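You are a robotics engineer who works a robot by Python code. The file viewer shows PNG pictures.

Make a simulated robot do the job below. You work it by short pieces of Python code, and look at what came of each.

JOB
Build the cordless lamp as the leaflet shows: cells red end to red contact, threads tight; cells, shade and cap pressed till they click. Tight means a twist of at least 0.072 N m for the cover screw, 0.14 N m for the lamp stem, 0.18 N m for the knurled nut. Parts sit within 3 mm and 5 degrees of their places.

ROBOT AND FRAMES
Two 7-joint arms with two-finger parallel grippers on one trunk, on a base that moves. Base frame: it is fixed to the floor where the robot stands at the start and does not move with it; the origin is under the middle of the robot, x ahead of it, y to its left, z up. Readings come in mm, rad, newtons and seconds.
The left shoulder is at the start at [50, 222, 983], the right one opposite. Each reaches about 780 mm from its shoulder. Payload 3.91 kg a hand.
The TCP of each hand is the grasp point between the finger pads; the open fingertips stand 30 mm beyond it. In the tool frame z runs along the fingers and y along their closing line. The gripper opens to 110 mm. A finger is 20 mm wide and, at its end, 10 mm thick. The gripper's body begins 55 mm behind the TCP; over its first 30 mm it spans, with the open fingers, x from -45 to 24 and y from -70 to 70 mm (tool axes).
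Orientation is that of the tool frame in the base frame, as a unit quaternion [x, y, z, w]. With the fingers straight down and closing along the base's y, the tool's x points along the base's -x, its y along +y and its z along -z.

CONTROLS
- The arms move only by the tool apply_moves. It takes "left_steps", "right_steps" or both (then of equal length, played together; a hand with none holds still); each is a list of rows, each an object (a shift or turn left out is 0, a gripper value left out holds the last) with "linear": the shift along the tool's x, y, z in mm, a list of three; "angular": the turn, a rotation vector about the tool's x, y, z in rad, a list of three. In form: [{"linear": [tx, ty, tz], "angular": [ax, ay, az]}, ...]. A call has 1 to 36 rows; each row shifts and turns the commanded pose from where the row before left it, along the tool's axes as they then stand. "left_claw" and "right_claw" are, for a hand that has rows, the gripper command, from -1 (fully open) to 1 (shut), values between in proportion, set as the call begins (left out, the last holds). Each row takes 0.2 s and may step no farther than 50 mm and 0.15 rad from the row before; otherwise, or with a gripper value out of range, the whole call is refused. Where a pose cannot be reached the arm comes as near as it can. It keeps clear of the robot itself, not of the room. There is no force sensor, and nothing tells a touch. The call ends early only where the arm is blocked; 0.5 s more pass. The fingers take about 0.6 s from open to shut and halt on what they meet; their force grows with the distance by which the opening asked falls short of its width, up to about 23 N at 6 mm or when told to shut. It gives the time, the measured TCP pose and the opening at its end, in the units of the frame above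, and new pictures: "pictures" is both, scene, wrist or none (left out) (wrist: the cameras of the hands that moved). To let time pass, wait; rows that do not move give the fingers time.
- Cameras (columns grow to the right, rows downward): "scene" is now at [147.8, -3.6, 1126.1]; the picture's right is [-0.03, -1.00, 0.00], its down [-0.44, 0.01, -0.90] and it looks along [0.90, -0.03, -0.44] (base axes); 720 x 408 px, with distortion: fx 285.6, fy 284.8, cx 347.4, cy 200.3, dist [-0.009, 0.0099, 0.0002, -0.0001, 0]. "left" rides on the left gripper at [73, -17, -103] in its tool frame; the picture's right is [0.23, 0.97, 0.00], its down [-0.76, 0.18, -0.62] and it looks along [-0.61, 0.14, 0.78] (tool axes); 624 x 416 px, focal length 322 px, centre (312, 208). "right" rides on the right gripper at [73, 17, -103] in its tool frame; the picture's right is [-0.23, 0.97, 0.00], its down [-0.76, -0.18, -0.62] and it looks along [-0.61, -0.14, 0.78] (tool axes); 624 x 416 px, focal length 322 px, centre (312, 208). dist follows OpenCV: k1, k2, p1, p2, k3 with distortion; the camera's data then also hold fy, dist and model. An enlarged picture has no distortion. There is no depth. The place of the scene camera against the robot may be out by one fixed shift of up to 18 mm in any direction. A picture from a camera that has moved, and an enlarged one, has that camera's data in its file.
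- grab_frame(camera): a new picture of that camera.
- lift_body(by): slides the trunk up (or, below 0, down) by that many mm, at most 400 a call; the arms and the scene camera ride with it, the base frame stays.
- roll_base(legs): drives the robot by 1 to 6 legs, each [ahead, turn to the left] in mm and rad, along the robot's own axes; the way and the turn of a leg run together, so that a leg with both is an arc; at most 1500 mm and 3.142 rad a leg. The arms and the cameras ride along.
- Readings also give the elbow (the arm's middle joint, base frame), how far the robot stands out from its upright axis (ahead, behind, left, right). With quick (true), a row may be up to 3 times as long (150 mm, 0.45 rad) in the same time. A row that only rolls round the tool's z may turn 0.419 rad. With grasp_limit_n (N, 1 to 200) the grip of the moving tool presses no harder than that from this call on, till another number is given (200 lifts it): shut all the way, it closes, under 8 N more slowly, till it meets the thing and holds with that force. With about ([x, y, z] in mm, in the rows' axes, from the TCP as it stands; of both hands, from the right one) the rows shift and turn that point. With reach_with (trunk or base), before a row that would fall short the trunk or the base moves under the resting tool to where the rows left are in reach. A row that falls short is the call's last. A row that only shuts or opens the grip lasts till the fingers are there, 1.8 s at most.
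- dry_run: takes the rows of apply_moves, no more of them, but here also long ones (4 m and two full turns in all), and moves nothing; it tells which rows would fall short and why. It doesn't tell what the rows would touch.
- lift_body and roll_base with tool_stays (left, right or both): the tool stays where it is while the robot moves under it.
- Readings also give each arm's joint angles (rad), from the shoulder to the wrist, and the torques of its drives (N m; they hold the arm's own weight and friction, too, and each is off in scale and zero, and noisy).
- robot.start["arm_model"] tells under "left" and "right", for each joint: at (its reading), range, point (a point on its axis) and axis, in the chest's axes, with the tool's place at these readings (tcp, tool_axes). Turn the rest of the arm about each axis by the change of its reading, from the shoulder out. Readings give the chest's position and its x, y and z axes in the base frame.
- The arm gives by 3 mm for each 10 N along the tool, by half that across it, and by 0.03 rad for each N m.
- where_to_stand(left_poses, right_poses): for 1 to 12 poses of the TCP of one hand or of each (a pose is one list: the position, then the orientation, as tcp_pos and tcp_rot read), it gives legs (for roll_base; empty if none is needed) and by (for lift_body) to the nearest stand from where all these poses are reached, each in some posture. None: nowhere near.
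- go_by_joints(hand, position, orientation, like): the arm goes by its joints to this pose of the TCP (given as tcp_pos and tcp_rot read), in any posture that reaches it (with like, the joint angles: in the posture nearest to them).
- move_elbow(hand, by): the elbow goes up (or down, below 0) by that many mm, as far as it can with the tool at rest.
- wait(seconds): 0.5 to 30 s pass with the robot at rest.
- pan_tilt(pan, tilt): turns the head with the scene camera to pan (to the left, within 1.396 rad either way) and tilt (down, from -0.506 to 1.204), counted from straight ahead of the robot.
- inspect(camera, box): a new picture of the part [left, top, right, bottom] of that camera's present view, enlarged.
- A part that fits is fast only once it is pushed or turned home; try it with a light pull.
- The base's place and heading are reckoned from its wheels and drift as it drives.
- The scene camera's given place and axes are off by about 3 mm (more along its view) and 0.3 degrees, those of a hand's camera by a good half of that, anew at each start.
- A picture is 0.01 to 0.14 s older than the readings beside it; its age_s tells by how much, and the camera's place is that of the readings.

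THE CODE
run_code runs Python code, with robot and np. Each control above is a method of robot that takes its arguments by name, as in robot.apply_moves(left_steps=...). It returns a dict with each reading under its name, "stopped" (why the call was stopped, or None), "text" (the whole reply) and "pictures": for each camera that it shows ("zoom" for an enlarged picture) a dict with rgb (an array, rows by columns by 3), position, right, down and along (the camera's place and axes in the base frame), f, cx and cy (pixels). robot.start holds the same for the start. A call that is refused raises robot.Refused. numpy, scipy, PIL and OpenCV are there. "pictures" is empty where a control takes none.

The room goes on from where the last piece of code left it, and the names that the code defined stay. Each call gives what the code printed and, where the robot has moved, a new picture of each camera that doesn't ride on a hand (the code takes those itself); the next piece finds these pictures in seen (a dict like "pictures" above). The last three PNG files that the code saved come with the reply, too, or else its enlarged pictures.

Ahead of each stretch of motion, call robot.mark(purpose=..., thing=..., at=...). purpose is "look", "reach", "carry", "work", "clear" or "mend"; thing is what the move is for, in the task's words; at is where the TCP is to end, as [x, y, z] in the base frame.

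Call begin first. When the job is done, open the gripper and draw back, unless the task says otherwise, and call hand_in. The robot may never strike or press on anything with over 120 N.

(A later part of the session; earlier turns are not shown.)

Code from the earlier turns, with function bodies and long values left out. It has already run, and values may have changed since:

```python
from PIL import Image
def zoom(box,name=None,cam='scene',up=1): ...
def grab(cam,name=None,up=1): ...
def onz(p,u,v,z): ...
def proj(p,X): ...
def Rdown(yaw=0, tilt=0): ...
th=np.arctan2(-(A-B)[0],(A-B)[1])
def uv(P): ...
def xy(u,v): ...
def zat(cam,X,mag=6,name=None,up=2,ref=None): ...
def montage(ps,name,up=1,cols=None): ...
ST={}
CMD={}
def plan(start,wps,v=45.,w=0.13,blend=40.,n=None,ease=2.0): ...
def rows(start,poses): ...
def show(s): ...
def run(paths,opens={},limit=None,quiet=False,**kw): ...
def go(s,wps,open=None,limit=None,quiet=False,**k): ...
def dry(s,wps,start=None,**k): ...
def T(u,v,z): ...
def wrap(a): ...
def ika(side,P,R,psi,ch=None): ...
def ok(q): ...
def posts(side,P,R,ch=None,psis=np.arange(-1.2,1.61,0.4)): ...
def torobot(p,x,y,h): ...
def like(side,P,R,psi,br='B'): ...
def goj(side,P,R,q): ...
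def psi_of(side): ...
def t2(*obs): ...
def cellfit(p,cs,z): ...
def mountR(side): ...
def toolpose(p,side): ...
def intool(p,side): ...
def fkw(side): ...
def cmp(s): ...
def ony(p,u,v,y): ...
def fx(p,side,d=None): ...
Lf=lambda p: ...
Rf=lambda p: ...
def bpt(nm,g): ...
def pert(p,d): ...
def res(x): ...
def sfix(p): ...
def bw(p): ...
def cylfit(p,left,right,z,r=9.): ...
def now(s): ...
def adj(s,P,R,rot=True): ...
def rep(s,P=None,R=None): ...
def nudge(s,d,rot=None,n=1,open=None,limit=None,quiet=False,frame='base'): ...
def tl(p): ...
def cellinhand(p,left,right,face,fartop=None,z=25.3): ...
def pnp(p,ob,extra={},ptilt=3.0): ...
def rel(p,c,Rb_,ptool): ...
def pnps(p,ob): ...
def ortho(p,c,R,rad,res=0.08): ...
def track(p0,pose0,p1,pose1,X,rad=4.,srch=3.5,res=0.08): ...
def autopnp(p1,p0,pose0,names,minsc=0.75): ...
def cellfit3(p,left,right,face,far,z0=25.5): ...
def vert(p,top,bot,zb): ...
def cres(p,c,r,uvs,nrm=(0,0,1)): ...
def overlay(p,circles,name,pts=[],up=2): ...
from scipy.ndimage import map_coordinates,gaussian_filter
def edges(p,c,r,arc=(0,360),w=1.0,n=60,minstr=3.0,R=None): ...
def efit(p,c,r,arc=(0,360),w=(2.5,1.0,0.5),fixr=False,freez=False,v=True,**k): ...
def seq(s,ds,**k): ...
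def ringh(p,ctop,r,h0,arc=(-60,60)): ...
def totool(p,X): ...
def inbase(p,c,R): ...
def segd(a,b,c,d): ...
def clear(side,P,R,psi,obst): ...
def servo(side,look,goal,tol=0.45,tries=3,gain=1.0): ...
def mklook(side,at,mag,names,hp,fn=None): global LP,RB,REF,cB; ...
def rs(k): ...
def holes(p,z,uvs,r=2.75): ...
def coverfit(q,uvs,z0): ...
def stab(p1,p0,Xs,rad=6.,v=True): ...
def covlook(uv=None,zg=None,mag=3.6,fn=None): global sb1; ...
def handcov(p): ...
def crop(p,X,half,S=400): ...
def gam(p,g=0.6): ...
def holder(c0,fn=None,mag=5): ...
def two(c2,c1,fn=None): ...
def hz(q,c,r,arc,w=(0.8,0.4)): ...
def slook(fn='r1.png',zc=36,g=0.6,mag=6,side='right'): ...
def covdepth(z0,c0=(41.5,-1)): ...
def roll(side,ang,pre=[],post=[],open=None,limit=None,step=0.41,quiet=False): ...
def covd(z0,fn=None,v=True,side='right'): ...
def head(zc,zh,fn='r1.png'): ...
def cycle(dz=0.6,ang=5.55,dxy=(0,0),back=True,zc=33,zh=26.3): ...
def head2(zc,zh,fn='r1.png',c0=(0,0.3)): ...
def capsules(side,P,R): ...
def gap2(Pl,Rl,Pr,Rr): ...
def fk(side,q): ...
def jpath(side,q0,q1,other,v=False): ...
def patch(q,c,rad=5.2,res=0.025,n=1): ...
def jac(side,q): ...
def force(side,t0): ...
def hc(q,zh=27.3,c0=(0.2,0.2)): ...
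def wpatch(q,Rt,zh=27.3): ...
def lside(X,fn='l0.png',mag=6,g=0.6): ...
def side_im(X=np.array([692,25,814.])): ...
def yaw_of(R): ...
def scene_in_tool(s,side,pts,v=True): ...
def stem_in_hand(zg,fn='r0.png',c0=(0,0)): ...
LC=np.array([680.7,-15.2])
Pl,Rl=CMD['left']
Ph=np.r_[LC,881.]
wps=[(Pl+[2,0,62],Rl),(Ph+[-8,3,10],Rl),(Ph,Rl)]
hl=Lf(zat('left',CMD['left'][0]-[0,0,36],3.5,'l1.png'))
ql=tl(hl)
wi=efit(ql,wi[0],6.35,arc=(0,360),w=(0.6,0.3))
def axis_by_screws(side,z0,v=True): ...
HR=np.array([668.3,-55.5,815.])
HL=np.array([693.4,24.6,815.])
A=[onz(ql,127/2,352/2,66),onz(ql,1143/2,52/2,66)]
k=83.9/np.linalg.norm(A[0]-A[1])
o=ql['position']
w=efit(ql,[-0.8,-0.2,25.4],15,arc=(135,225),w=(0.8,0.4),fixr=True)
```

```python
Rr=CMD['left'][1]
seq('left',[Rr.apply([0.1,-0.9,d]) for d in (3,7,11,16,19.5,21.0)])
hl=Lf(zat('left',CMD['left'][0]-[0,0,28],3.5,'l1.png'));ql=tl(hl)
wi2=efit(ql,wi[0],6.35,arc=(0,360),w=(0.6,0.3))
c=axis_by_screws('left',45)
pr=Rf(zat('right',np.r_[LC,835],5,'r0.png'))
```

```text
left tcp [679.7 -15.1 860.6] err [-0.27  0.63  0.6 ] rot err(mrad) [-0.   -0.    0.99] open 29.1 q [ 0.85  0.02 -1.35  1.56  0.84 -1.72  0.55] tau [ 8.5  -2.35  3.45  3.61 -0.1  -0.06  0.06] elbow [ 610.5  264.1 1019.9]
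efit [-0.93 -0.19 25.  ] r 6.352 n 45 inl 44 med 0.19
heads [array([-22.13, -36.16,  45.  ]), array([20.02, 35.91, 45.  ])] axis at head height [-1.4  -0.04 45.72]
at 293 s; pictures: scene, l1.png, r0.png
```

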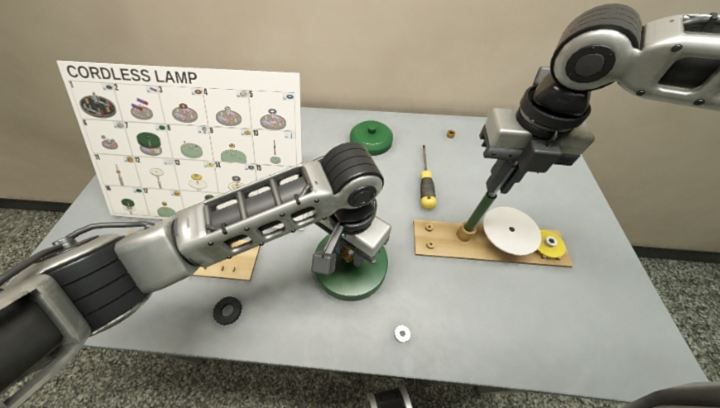

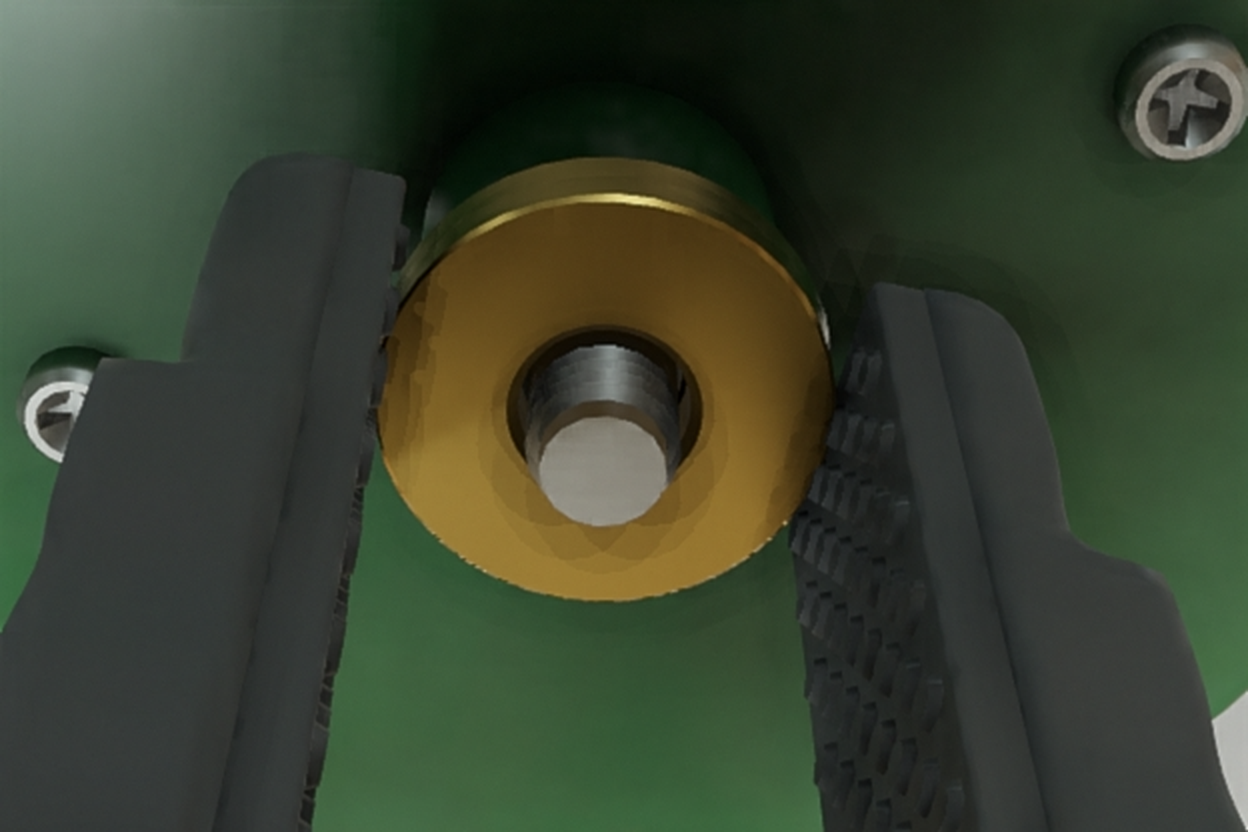

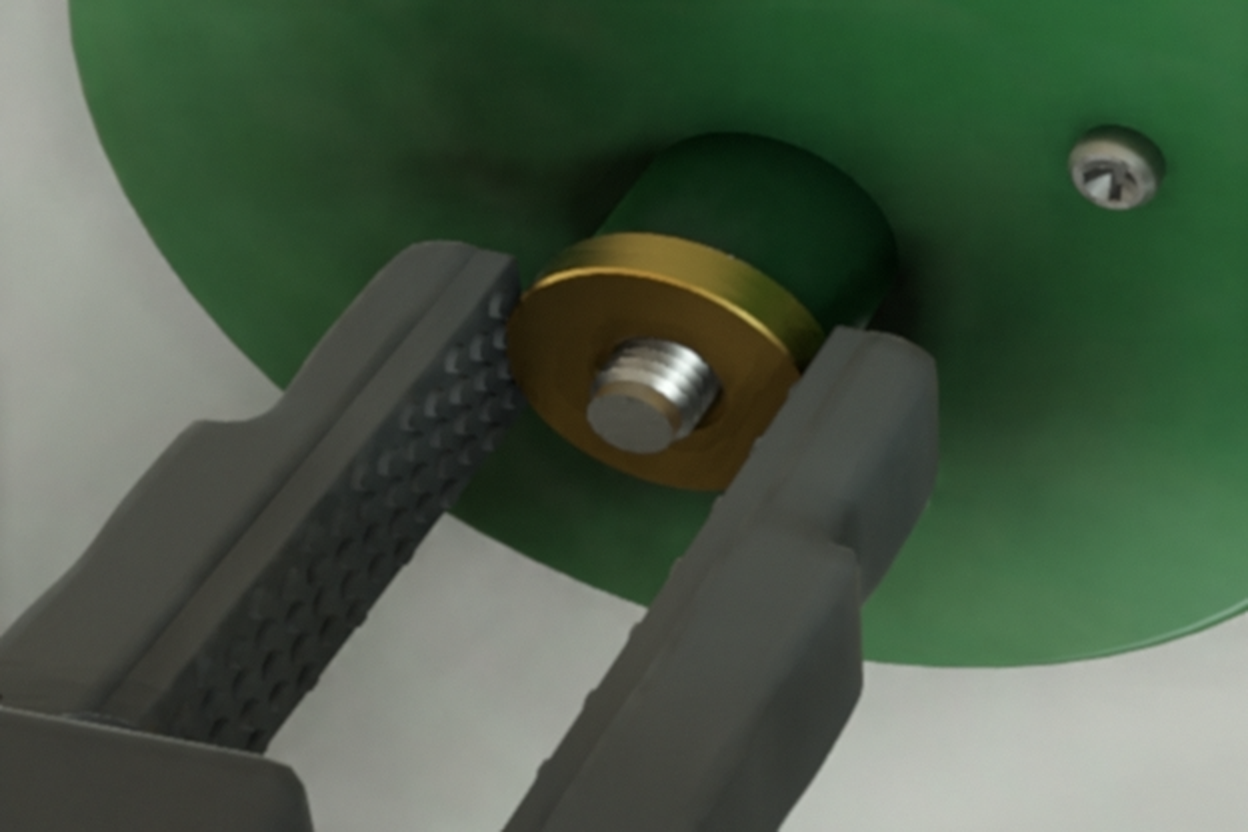

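```python
Pl,Rl=CMD['left'];hd=th+np.radians(-32)
Rh2=Rdown(hd,np.radians(58));tipH=T(136,192,811.)
def tipose(t,R): return (np.array(t)-R.apply([10,0,30]),R)
t0_=Pl+Rl.apply([10,0,30]);print(uv(t0_),t0_[2])
pll=[(Pl,Rl)]
fs=[0.04,0.13,0.24,0.36,0.48,0.6,0.72,0.84,0.94,1.0]
for f in fs:
    t=t0_+(tipH+[0,0,6]-t0_)*f+[0,0,14*np.sin(np.pi*f)];pll.append(tipose(t,Rdown(hd,np.radians(58)*f)))
pll+=[tipose(tipH+[0,0,d],Rh2) for d in (2,)]
P,R=CMD['right']
Rs=Rdown(th+np.radians(262));Ps=np.r_[LC+[0.3,0.3],1043.]
prr=[(P+[0,0,d],R) for d in (0,3,10,22,36)]
prr+=plan(prr[-1],[(P+[0,10,82],Rdown(th+np.radians(184))),(Ps+[2,-25,16],Rdown(th+np.radians(256))),(Ps,Rs)],w=0.13,v=30,blend=25,ease=1.5)
for i in range(max(len(prr),len(pll))):
    a=pll[min(i,len(pll)-1)];b=prr[min(i,len(prr)-1)];bot=b[0]-[0,0,187.5]
    A=capsules('left',*a);ds=min(round(segd(x[0],x[1],b[0],bot)-x[2]-9) for x in A.values())
    print(i,gap2(*a,*b),'stem gap',ds,'bottom',np.round(uv(bot)),round(bot[2]))
N=max(len(prr),len(pll))
print(robot.dry_run(left_steps=rows(CMD['left'],pll+[pll[-1]]*(N-len(pll))),right_steps=rows(CMD['right'],prr+[prr[-1]]*(N-len(prr))))['text'])
for yd in (255,262,270): posts('right',Ps-[0,0,15],Rdown(th+np.radians(yd)),psis=[0,0.3])
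```

```text
[165.   172.97] 830.0
0 (118, 'wrist', 'body') stem gap 171 bottom [258. -56.] 788
1 (127, 'wrist', 'body') stem gap 176 bottom [258. -56.] 790
2 (147, 'wrist', 'body') stem gap 188 bottom [258. -56.] 798
3 (172, 'wrist', 'body') stem gap 203 bottom [258. -56.] 810
4 (196, 'box', 'body') stem gap 219 bottom [258. -56.] 824
5 (217, 'box', 'body') stem gap 228 bottom [257. -54.] 833
6 (242, 'box', 'body') stem gap 226 bottom [255. -47.] 859
7 (254, 'box', 'body') stem gap 217 bottom [250. -33.] 870
8 (254, 'box', 'fing') stem gap 203 bottom [243. -14.] 870
9 (252, 'box', 'fing') stem gap 188 bottom [235.   5.] 870
10 (244, 'box', 'fing') stem gap 171 bottom [228.  25.] 870
11 (229, 'box', 'fing') stem gap 152 bottom [221.  44.] 870
12 (212, 'box', 'fing') stem gap 133 bottom [214.  63.] 871
13 (196, 'box', 'fing') stem gap 114 bottom [207.  82.] 871
14 (181, 'box', 'fing') stem gap 95 bottom [199. 101.] 871
15 (167, 'box', 'fing') stem gap 77 bottom [192. 120.] 871
16 (154, 'box', 'fing') stem gap 60 bottom [185. 139.] 871
17 (133, 'box', 'fing') stem gap 37 bottom [177. 161.] 861
18 (124, 'box', 'fing') stem gap 29 bottom [174. 169.] 856
every row is in reach
0 elb [ 233. -114. 1216.] [ 1.58  0.54 -1.56  2.09  1.58 -1.58 -2.61] | [ 1.58  0.54 -1.56  2.09 -1.56  1.58  0.54]
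0.3 elb [ 224. -107. 1288.] [ 1.87  0.51 -1.87  2.09  1.73 -1.32 -2.63] | [ 1.87  0.51 -1.87  2.09 -1.41  1.32  0.51]
0 elb [ 233. -114. 1216.] [ 1.58  0.54 -1.56  2.09  1.58 -1.58 -2.73] | [ 1.58  0.54 -1.56  2.09 -1.56  1.58  0.41]
0.3 elb [ 224. -107. 1288.] [ 1.87  0.51 -1.87  2.09  1.73 -1.32 -2.75] | [ 1.87  0.51 -1.87  2.09 -1.41  1.32  0.39]
0 elb [ 233. -114. 1216.] [ 1.58  0.54 -1.56  2.09  1.58 -1.58 -2.87] | [ 1.58  0.54 -1.56  2.09 -1.56  1.58  0.27]
0.3 elb [ 224. -107. 1288.] [ 1.87  0.51 -1.87  2.09  1.73 -1.32 -2.89] | [ 1.87  0.51 -1.87  2.09 -1.41  1.32  0.25]
at 293 s; pictures: scene
```

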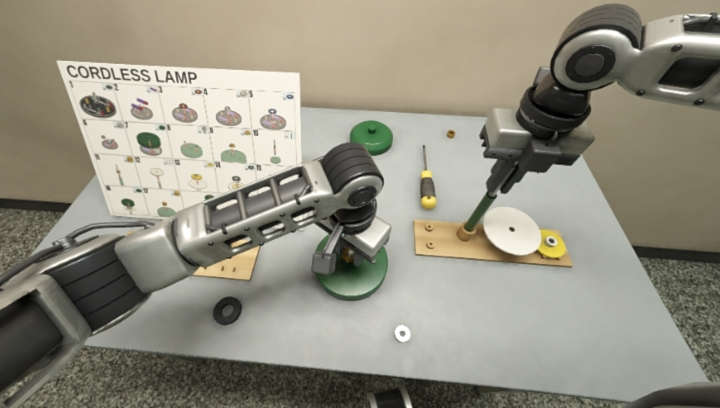

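```python
pll+=[tipose(tipH+[0.2*k,-0.15*k,d],Rh2) for k,d in enumerate((-2,-5,-7.5))]
Rs=Rdown(th+np.radians(266))
prr=prr[:5]+plan(prr[4],[(P+[0,10,82],Rdown(th+np.radians(184))),(Ps+[2,-25,16],Rdown(th+np.radians(259))),(Ps,Rs)],w=0.13,v=30,blend=25,ease=1.5)
robot.mark(purpose='carry',thing='lamp stem (left hand steadies the base)',at=[float(LC[0]),float(LC[1]),1029.])
run({'left':pll,'right':prr},{'left':42},limit=200)
pl_=Lf(grab('left','l0.png',2));pr=Rf(grab('right','r0.png',2))
l1=lside(np.r_[LC,845.],'l1.png',4,0.75)
```

```text
left tcp [637.5  30.8 834.1] err [ 0.27 -1.55  6.22] rot err(mrad) [-11.92 -12.58  -4.3 ] open 42.1 q [ 0.31  0.61 -1.4   2.04 -0.35 -0.67  0.93] tau [ 1.11  3.95 -1.36  1.45  0.54 -0.84  0.08] elbow [463.8 428.5 976.1]
right tcp [ 680.1  -15.6 1042.4] err [-0.9 -0.7 -0.6] rot err(mrad) [-0.96 -5.57  3.84] open 8.9 q [ 1.53  0.54 -1.47  2.1   1.58 -1.66 -2.79] tau [10.5   1.39  6.88  0.74 -0.01  0.09 -0.01] elbow [ 661.1 -301.4 1205.2]
at 297 s; pictures: scene, l0.png, r0.png, l1.png
```

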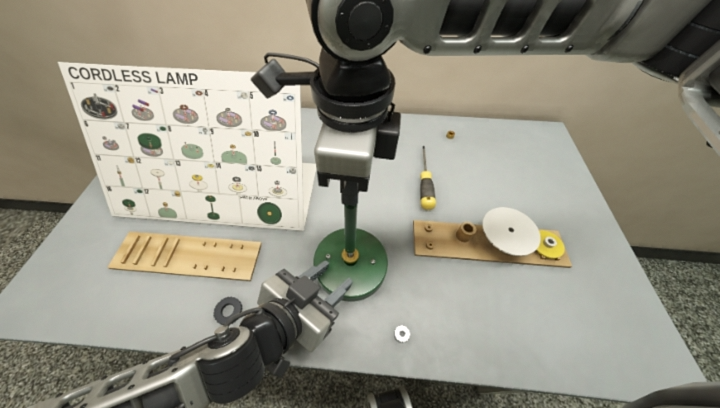

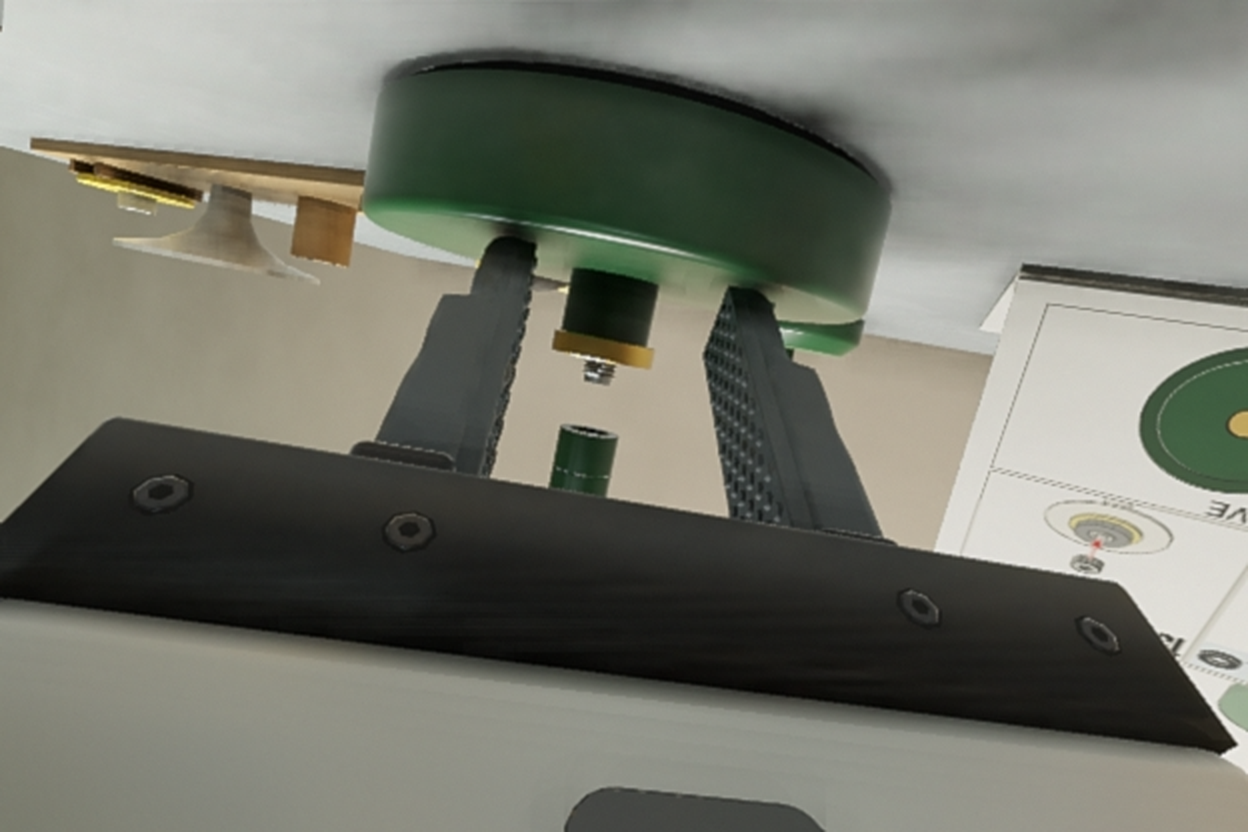

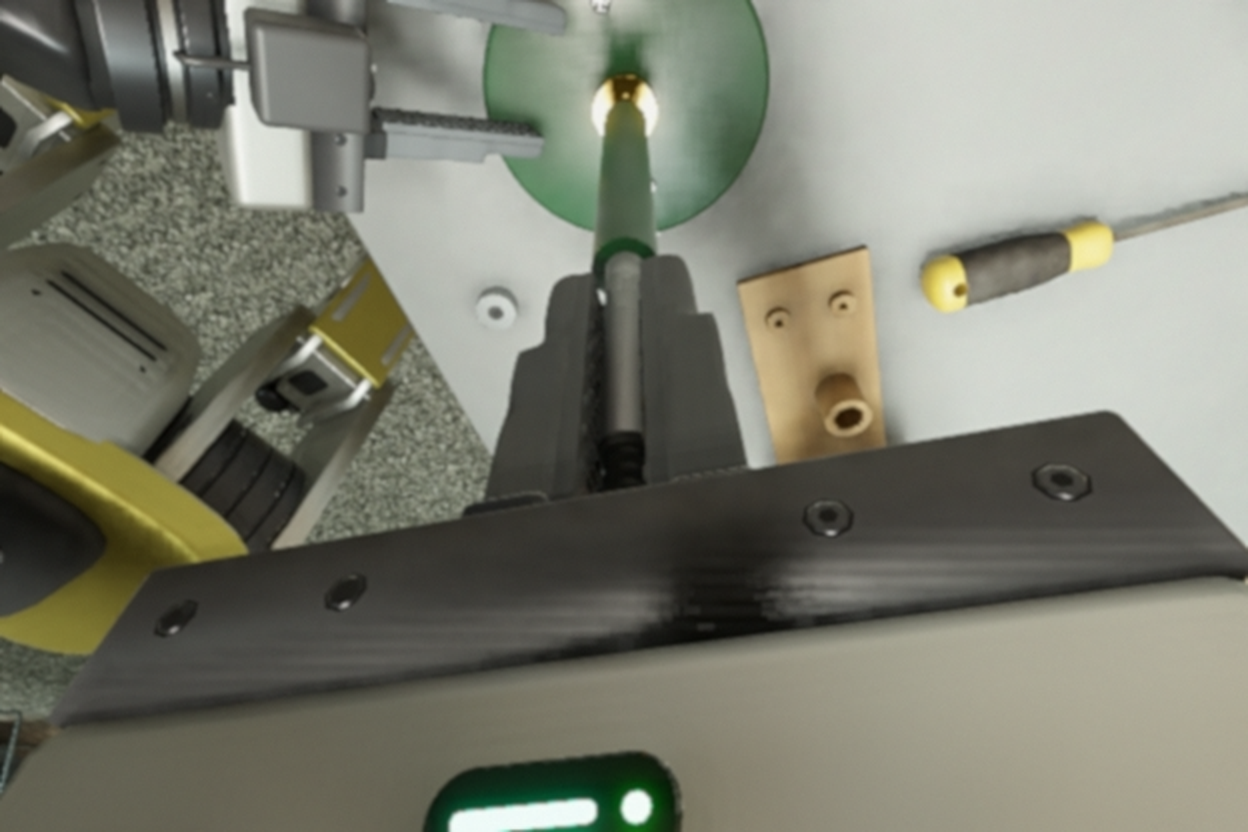

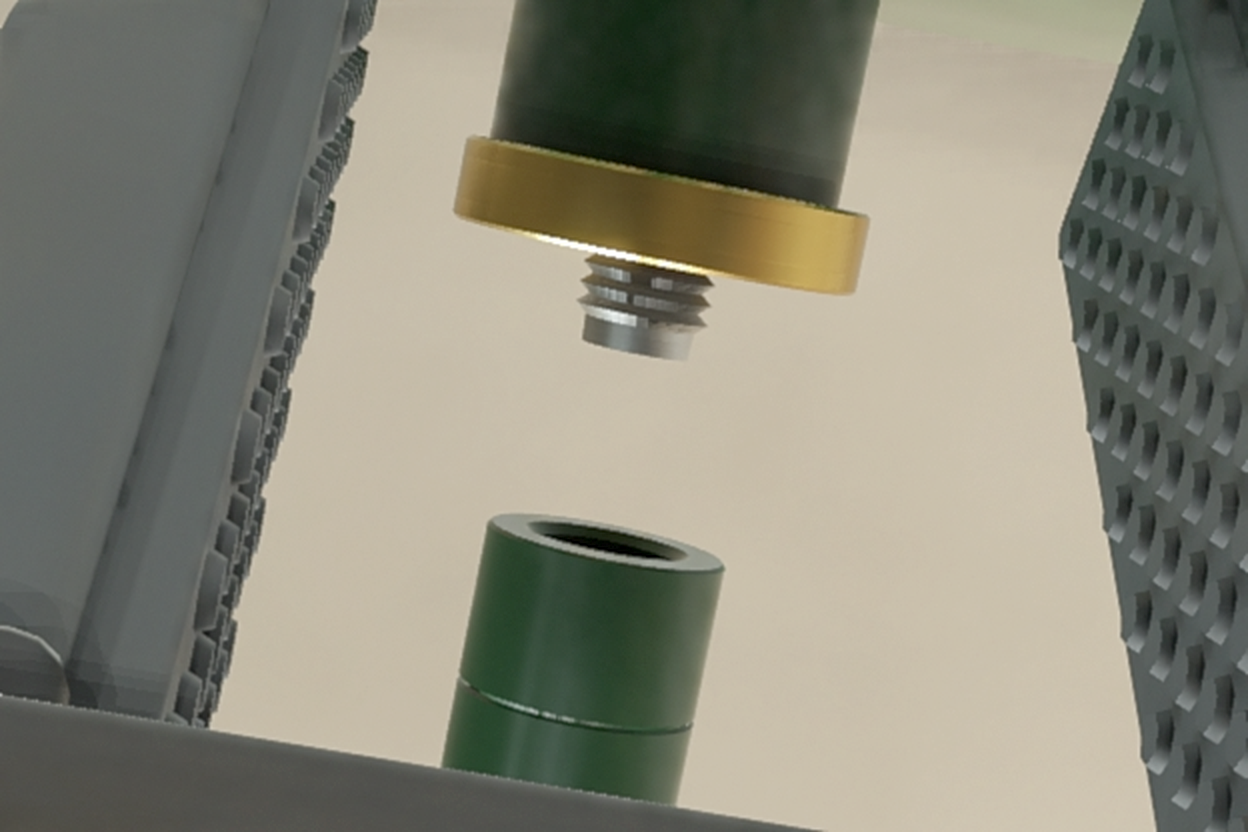

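```python
hr=Rf(zat('right',np.r_[LC,850.],6,'r0.png'));qr=tl(hr)
s1=sfix(zat('scene',np.r_[LC,850.],6,'s1.png'))
g,s=stem_in_hand(48.3,None)
```

```text
green top [-0.36  0.04 48.3 ] 8.949 by radius [-0.77 -0.05 49.17] | shoulder [ -0.7   -0.05 -22.4 ] 5.248 by radius [  2.75   0.74 -26.35]
at 297 s; pictures: r0.png, s1.png
```

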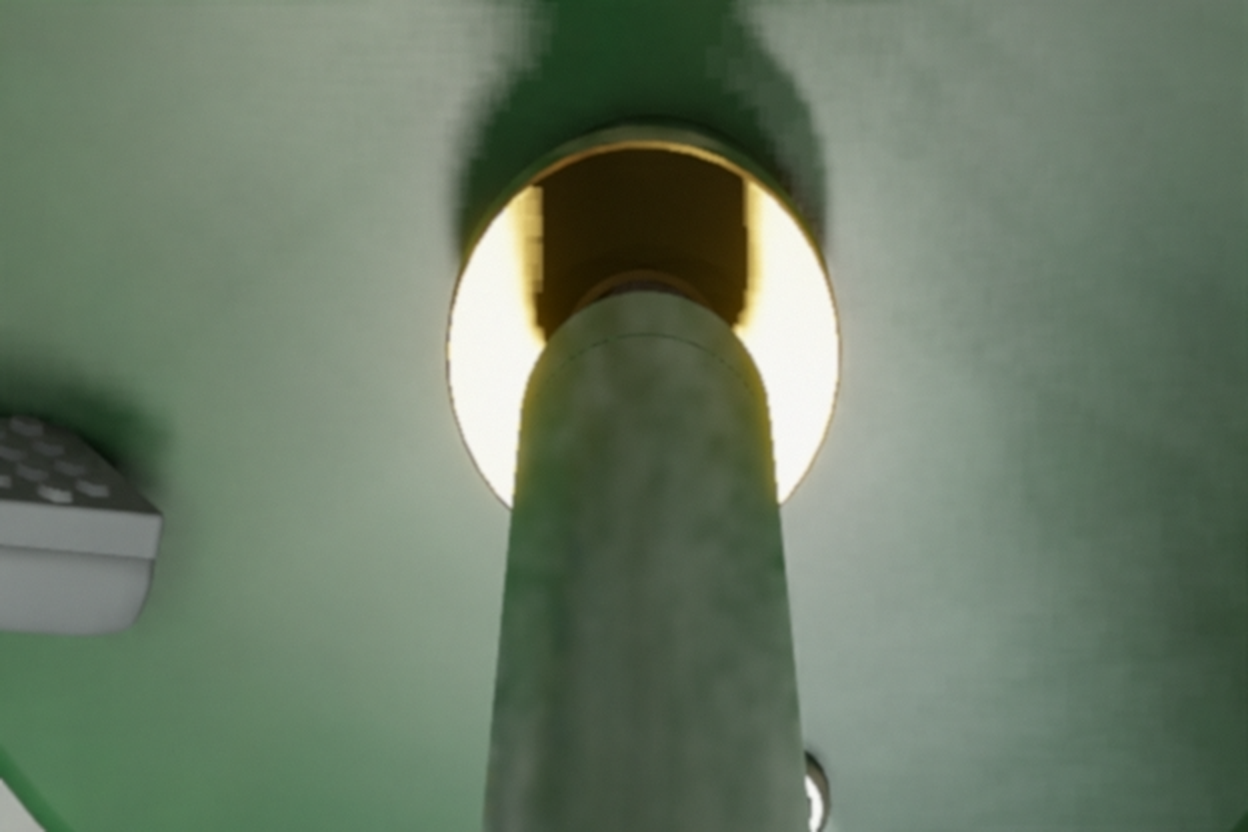

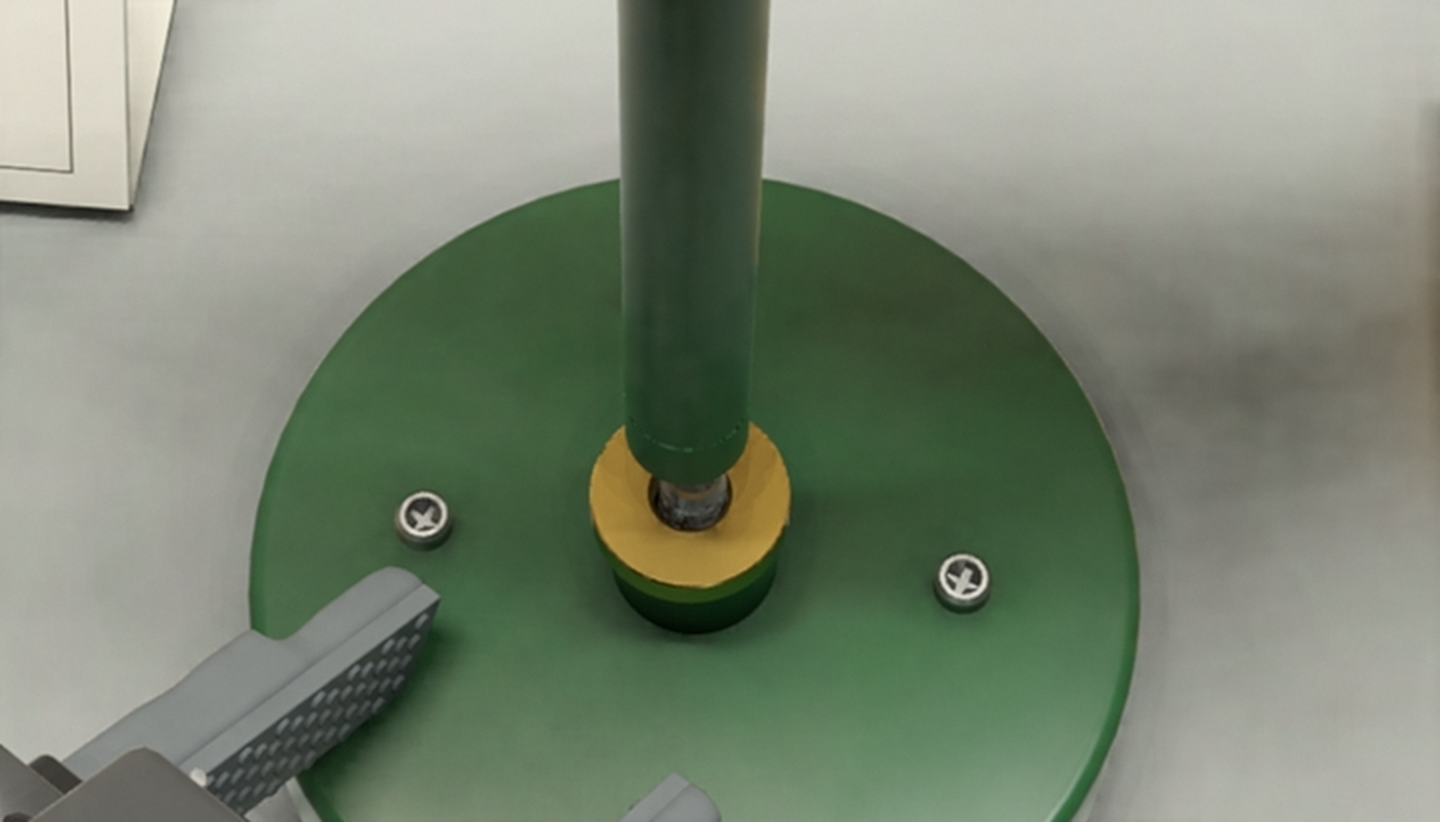

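```python
dv=np.r_[xy(0,-0.55)-xy(0,0),0]
seq('right',[dv+[0,0,-d] for d in (4,10,14,16)])
l1=lside(np.r_[LC,840.],'l1.png',5,0.75)
hr=Rf(zat('right',np.r_[LC,845.],6,'r0.png'))
```

```text
right tcp [ 680.4  -15.4 1027.8] err [-0.45  0.03  0.8 ] rot err(mrad) [-4.42 -0.67  3.84] open 8.9 q [ 1.5   0.54 -1.49  2.09  1.54 -1.64 -2.8 ] tau [10.02  0.64  5.72  0.99  0.12  0.34 -0.12] elbow [ 659.9 -301.8 1200.1]
at 299 s; pictures: scene, l1.png, r0.png
```

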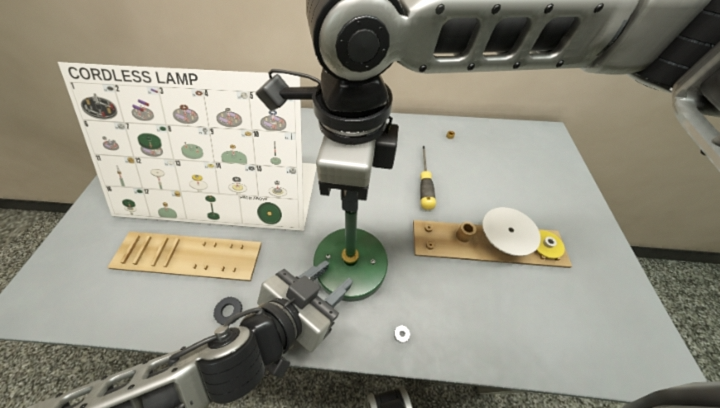

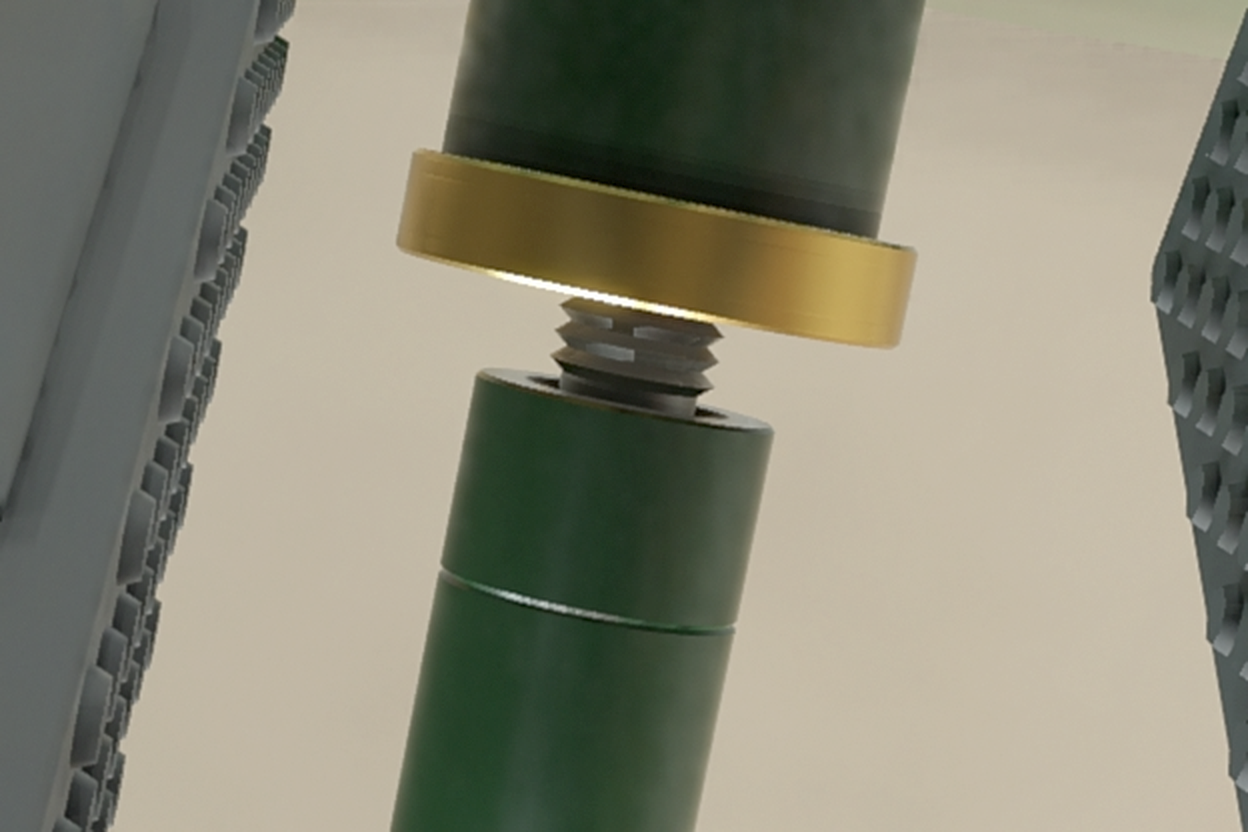

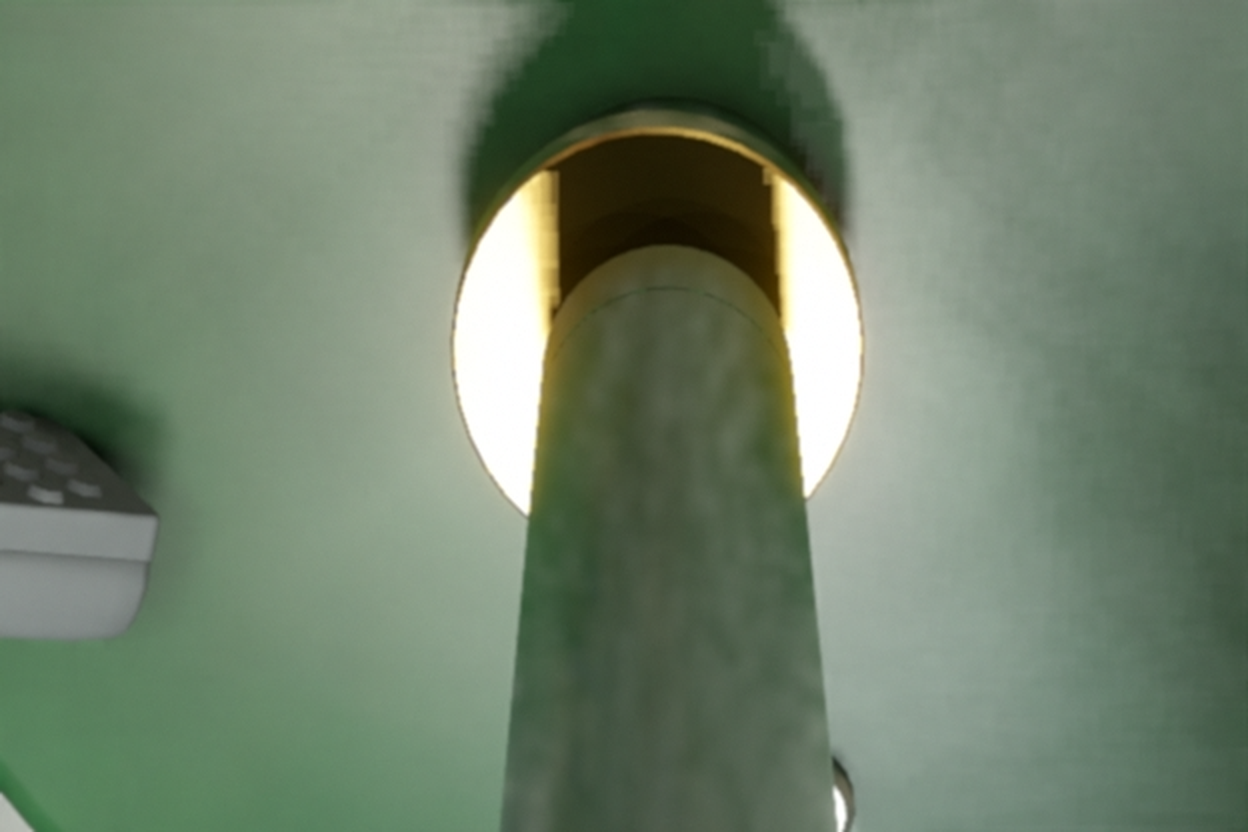

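```python
robot.mark(purpose='work',thing='lamp stem',at=[float(LC[0]),float(LC[1]),1022.])
roll('right',5.55,pre=[[0.2,-0.45,1.2],[0,0,1.3]])
l1=lside(np.r_[LC,840.],'l1.png',5,0.75)
pr=Rf(grab('right','r0.png',2))
```

```text
right tcp [ 679.7  -15.4 1025.9] err [-0.8  -0.31  1.4 ] rot err(mrad) [-4.44  0.56  4.76] open 8.9 q [ 1.46  0.53 -1.44  2.09  1.53 -1.69  2.75] tau [ 9.31  1.07  6.23  1.27 -0.04  0.48 -0.05] elbow [ 661.1 -300.8 1184.5]
at 302 s; pictures: scene, l1.png, r0.png
```

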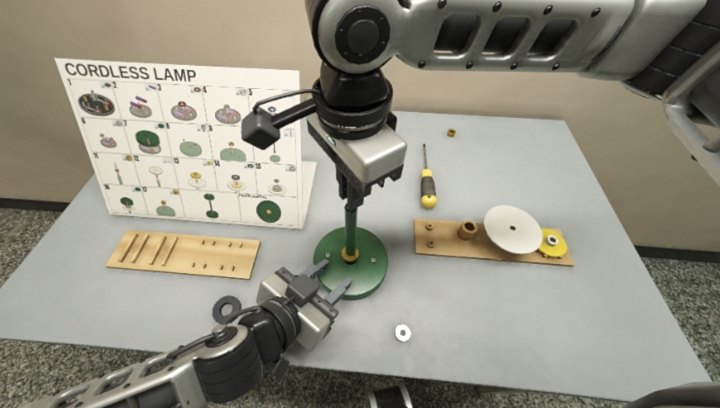

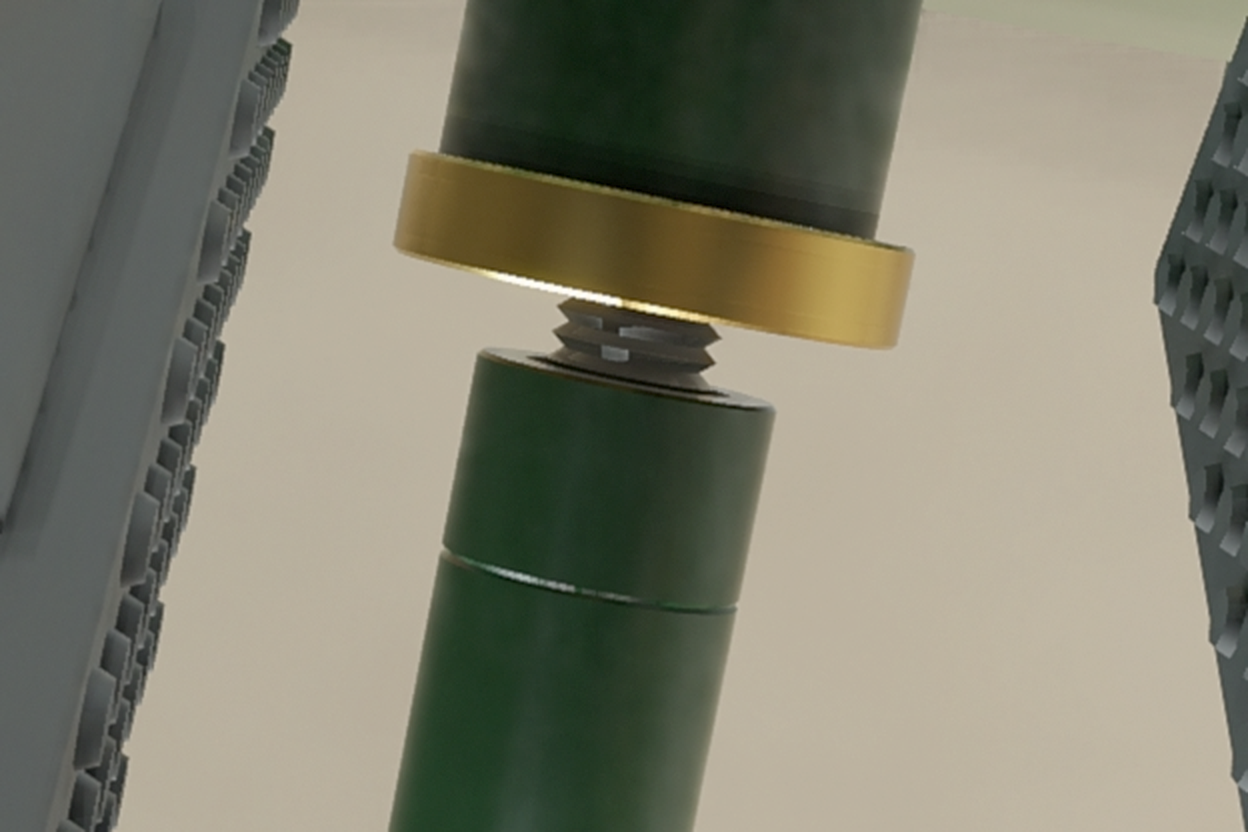

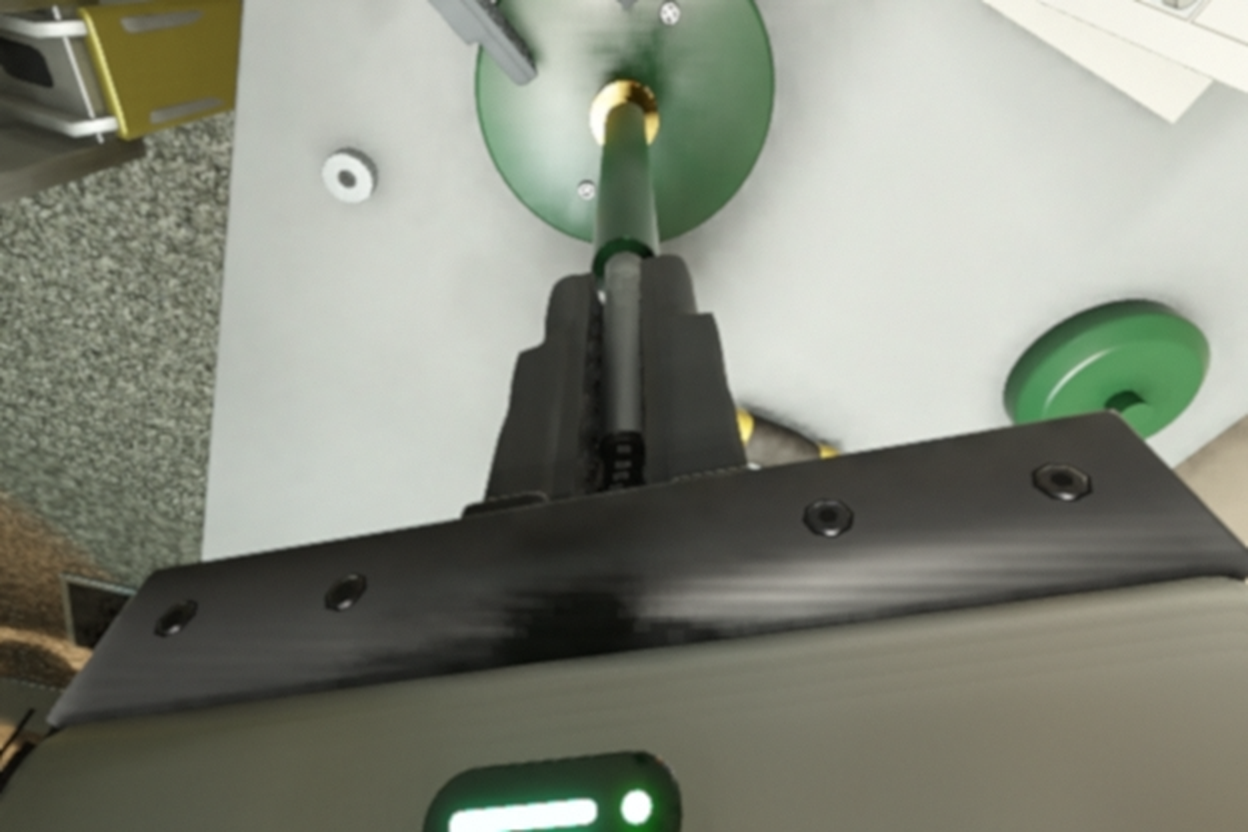

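```python
t0=np.array(ST['right_joint torques'])
seq('right',[[0,0,2],[0,0,3.6]])
print('force on the world',force('right',t0))
l1=lside(np.r_[LC,840.],'l1.png',5,0.75)
```

```text
right tcp [ 680.2  -16.2 1027.2] err [-0.3  -1.11 -0.9 ] rot err(mrad) [-2.23 -3.33  4.76] open 8.9 q [ 1.46  0.54 -1.44  2.1   1.53 -1.69  2.75] tau [11.72  1.12  8.06  0.91  0.17  0.07 -0.07] elbow [ 662.7 -301.  1184. ]
force on the world [-0.78 -2.08  8.2 ]
at 303 s; pictures: scene, l1.png
```

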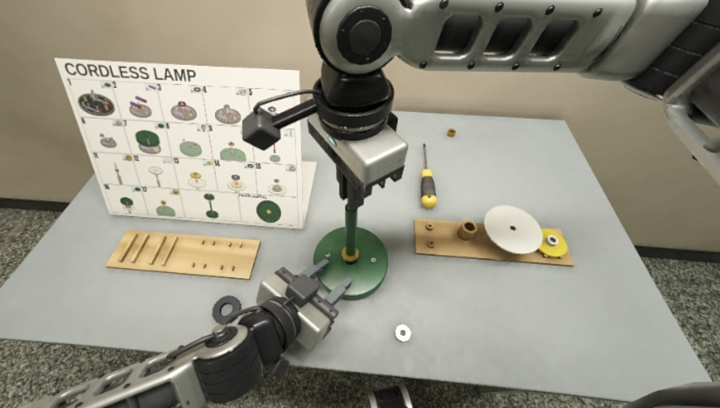

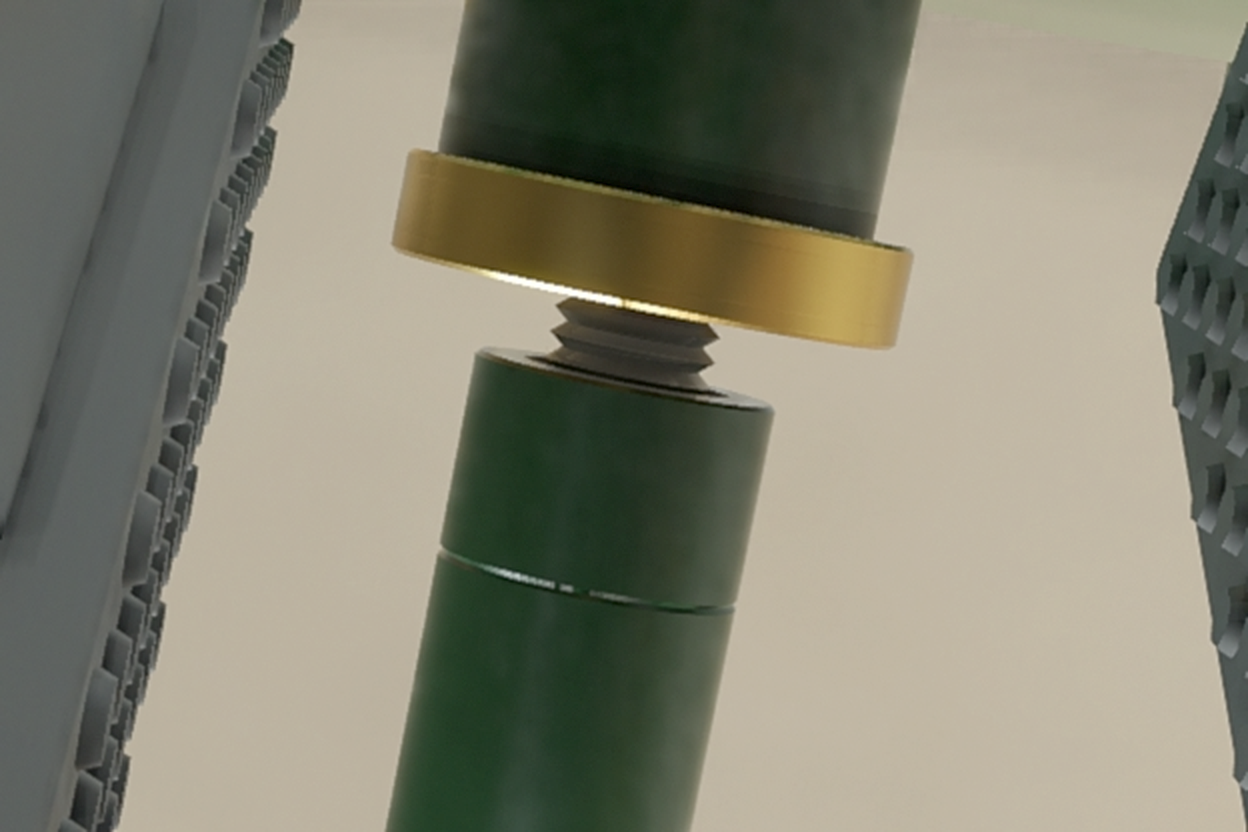

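```python
def sim2():
    l=Lf(zat('left',np.r_[LC,838.],6,None));return Image.fromarray((255*(np.asarray(l['rgb'])[40:330,130:490]/255.)**0.75).astype(np.uint8))
ims=[]
roll('right',0,pre=[[0,0,2.0]],quiet=True)
for k in range(3):
    roll('right',-5.55,pre=[[0,0,0]],open=20,quiet=True)
    g,s=stem_in_hand(48.5,None)
    roll('right',5.55,pre=[[0,0,0],[0,0,1.3]],open=0);ims.append(sim2())
montage(ims,'l0.png',1.3,3)
```

```text
green top [-1.04  0.31 48.5 ] 9.048 by radius [-0.66  0.4  47.69] | shoulder [ -0.82   0.47 -22.2 ] 5.021 by radius [ -0.51   0.53 -22.55]
right tcp [ 679.6  -15.8 1024. ] err [-0.9  -0.71 -0.8 ] rot err(mrad) [ 0.    0.   -2.46] open 9.1 q [ 1.43  0.54 -1.43  2.1   1.5  -1.69  2.75] tau [ 8.9  -0.2   4.84  0.9   0.14  0.15 -0.08] elbow [ 660.8 -301.7 1179.2]
green top [-0.54  0.6  48.5 ] 9.009 by radius [-0.47  0.61 48.35] | shoulder [ -0.27   0.85 -22.2 ] 4.991 by radius [ -0.4    0.82 -22.04]
right tcp [ 680.1  -16.6 1024.3] err [-0.4  -1.51  0.8 ] rot err(mrad) [ 0.    0.   -4.12] open 9.2 q [ 1.43  0.54 -1.42  2.09  1.51 -1.7   2.75] tau [ 9.41  0.14  5.59  0.74  0.31 -0.02  0.01] elbow [ 660.3 -302.3 1179.8]
green top [-0.55  0.63 48.5 ] 9.03 by radius [-0.3   0.68 47.99] | shoulder [ -0.41   0.89 -22.2 ] 5.008 by radius [ -0.29   0.92 -22.34]
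right tcp [ 680.7  -15.3 1021.8] err [ 0.2  -0.21 -0.4 ] rot err(mrad) [-0.55  2.77 -6.89] open 9.5 q [ 1.42  0.54 -1.42  2.09  1.49 -1.7   2.75] tau [ 9.97  0.86  6.73  1.23  0.34  0.17 -0.09] elbow [ 660.7 -301.  1176.2]
at 327 s; pictures: scene, l0.png
```

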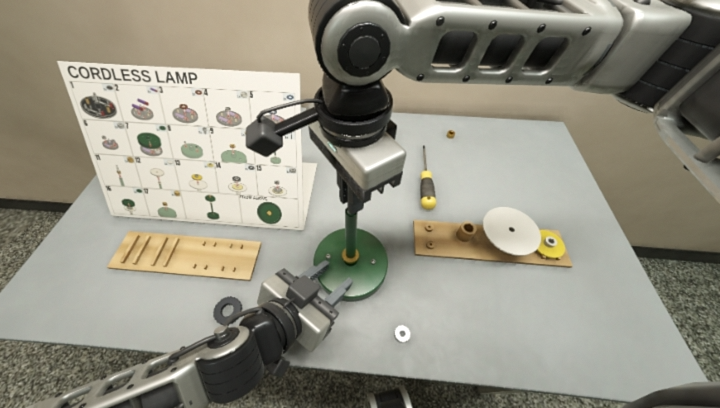

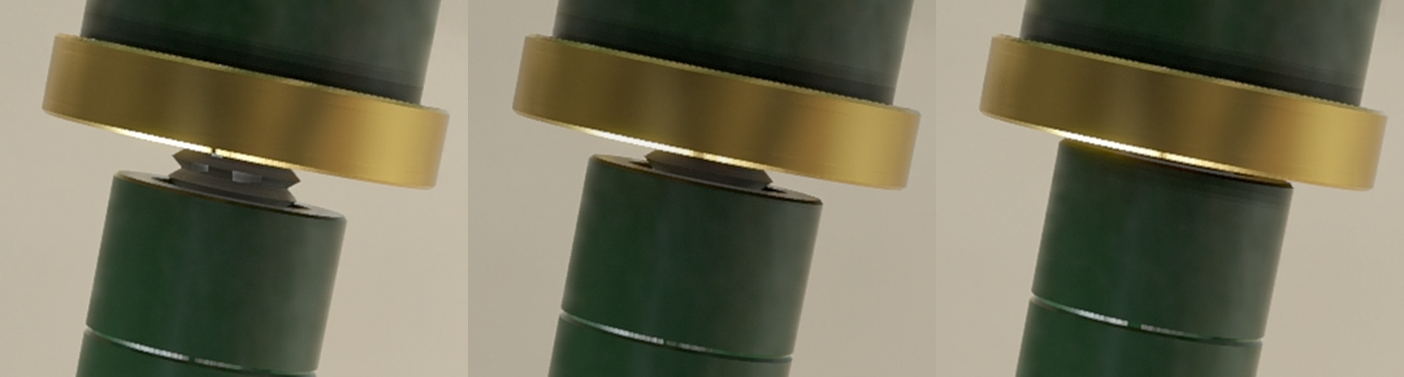

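```python
def tex():
    U=proj(grab('left'),np.r_[LC,843.]);box=[U[0]-26,U[1]-17,U[0]+26,U[1]+18]
    a=np.mean([np.asarray(zoom(box,None,'left')['rgb']).astype(float) for k in range(3)],0)
    g=a.mean(2);hp=g-gaussian_filter(g,12)
    return Image.fromarray(np.clip(255*(a/255)**0.6+hp[...,None]*6,0,255).astype(np.uint8))
roll('right',-5.55,pre=[[0,0,0]],open=20,quiet=True)
ims=[tex()]
roll('right',4.4,pre=[[0,0,0],[0,0.4,0.7]],open=0);ims.append(tex());qa=slook(None,zc=-25)
roll('right',1.1,step=0.3);ims.append(tex());qb=slook(None,zc=-25)
show('left')
montage(ims+[qa,qb],'l0.png',0.75,3)
```

```text
right tcp [ 680.7  -16.3 1020.5] err [-0.17 -1.08 -1.  ] rot err(mrad) [-2.06 -3.97  3.65] open 9.5 q [ 1.45  0.54 -1.45  2.1   1.5  -1.68  1.59] tau [10.29  0.41  6.64  0.36  0.1  -0.05  0.04] elbow [ 660.6 -301.9 1183. ]
right tcp [ 680.6  -16.5 1020.4] err [-0.27 -1.28 -1.1 ] rot err(mrad) [-3.38  2.14  3.55] open 9.4 q [ 1.42  0.54 -1.42  2.09  1.49 -1.7   2.69] tau [ 9.74  0.21  5.48  0.79  0.06 -0.05  0.11] elbow [ 662.4 -300.5 1173.7]
left tcp [637.6  31.  834.1] err [ 0.37 -1.35  6.22] rot err(mrad) [-14.22 -13.47  -4.79] open 41.8 q [ 0.32  0.62 -1.41  2.05 -0.35 -0.68  0.93] tau [ 1.18  3.75 -1.22  1.37  0.47 -0.88  0.05] elbow [464.1 431.4 974.2]
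at 336 s; pictures: scene, l0.png
```

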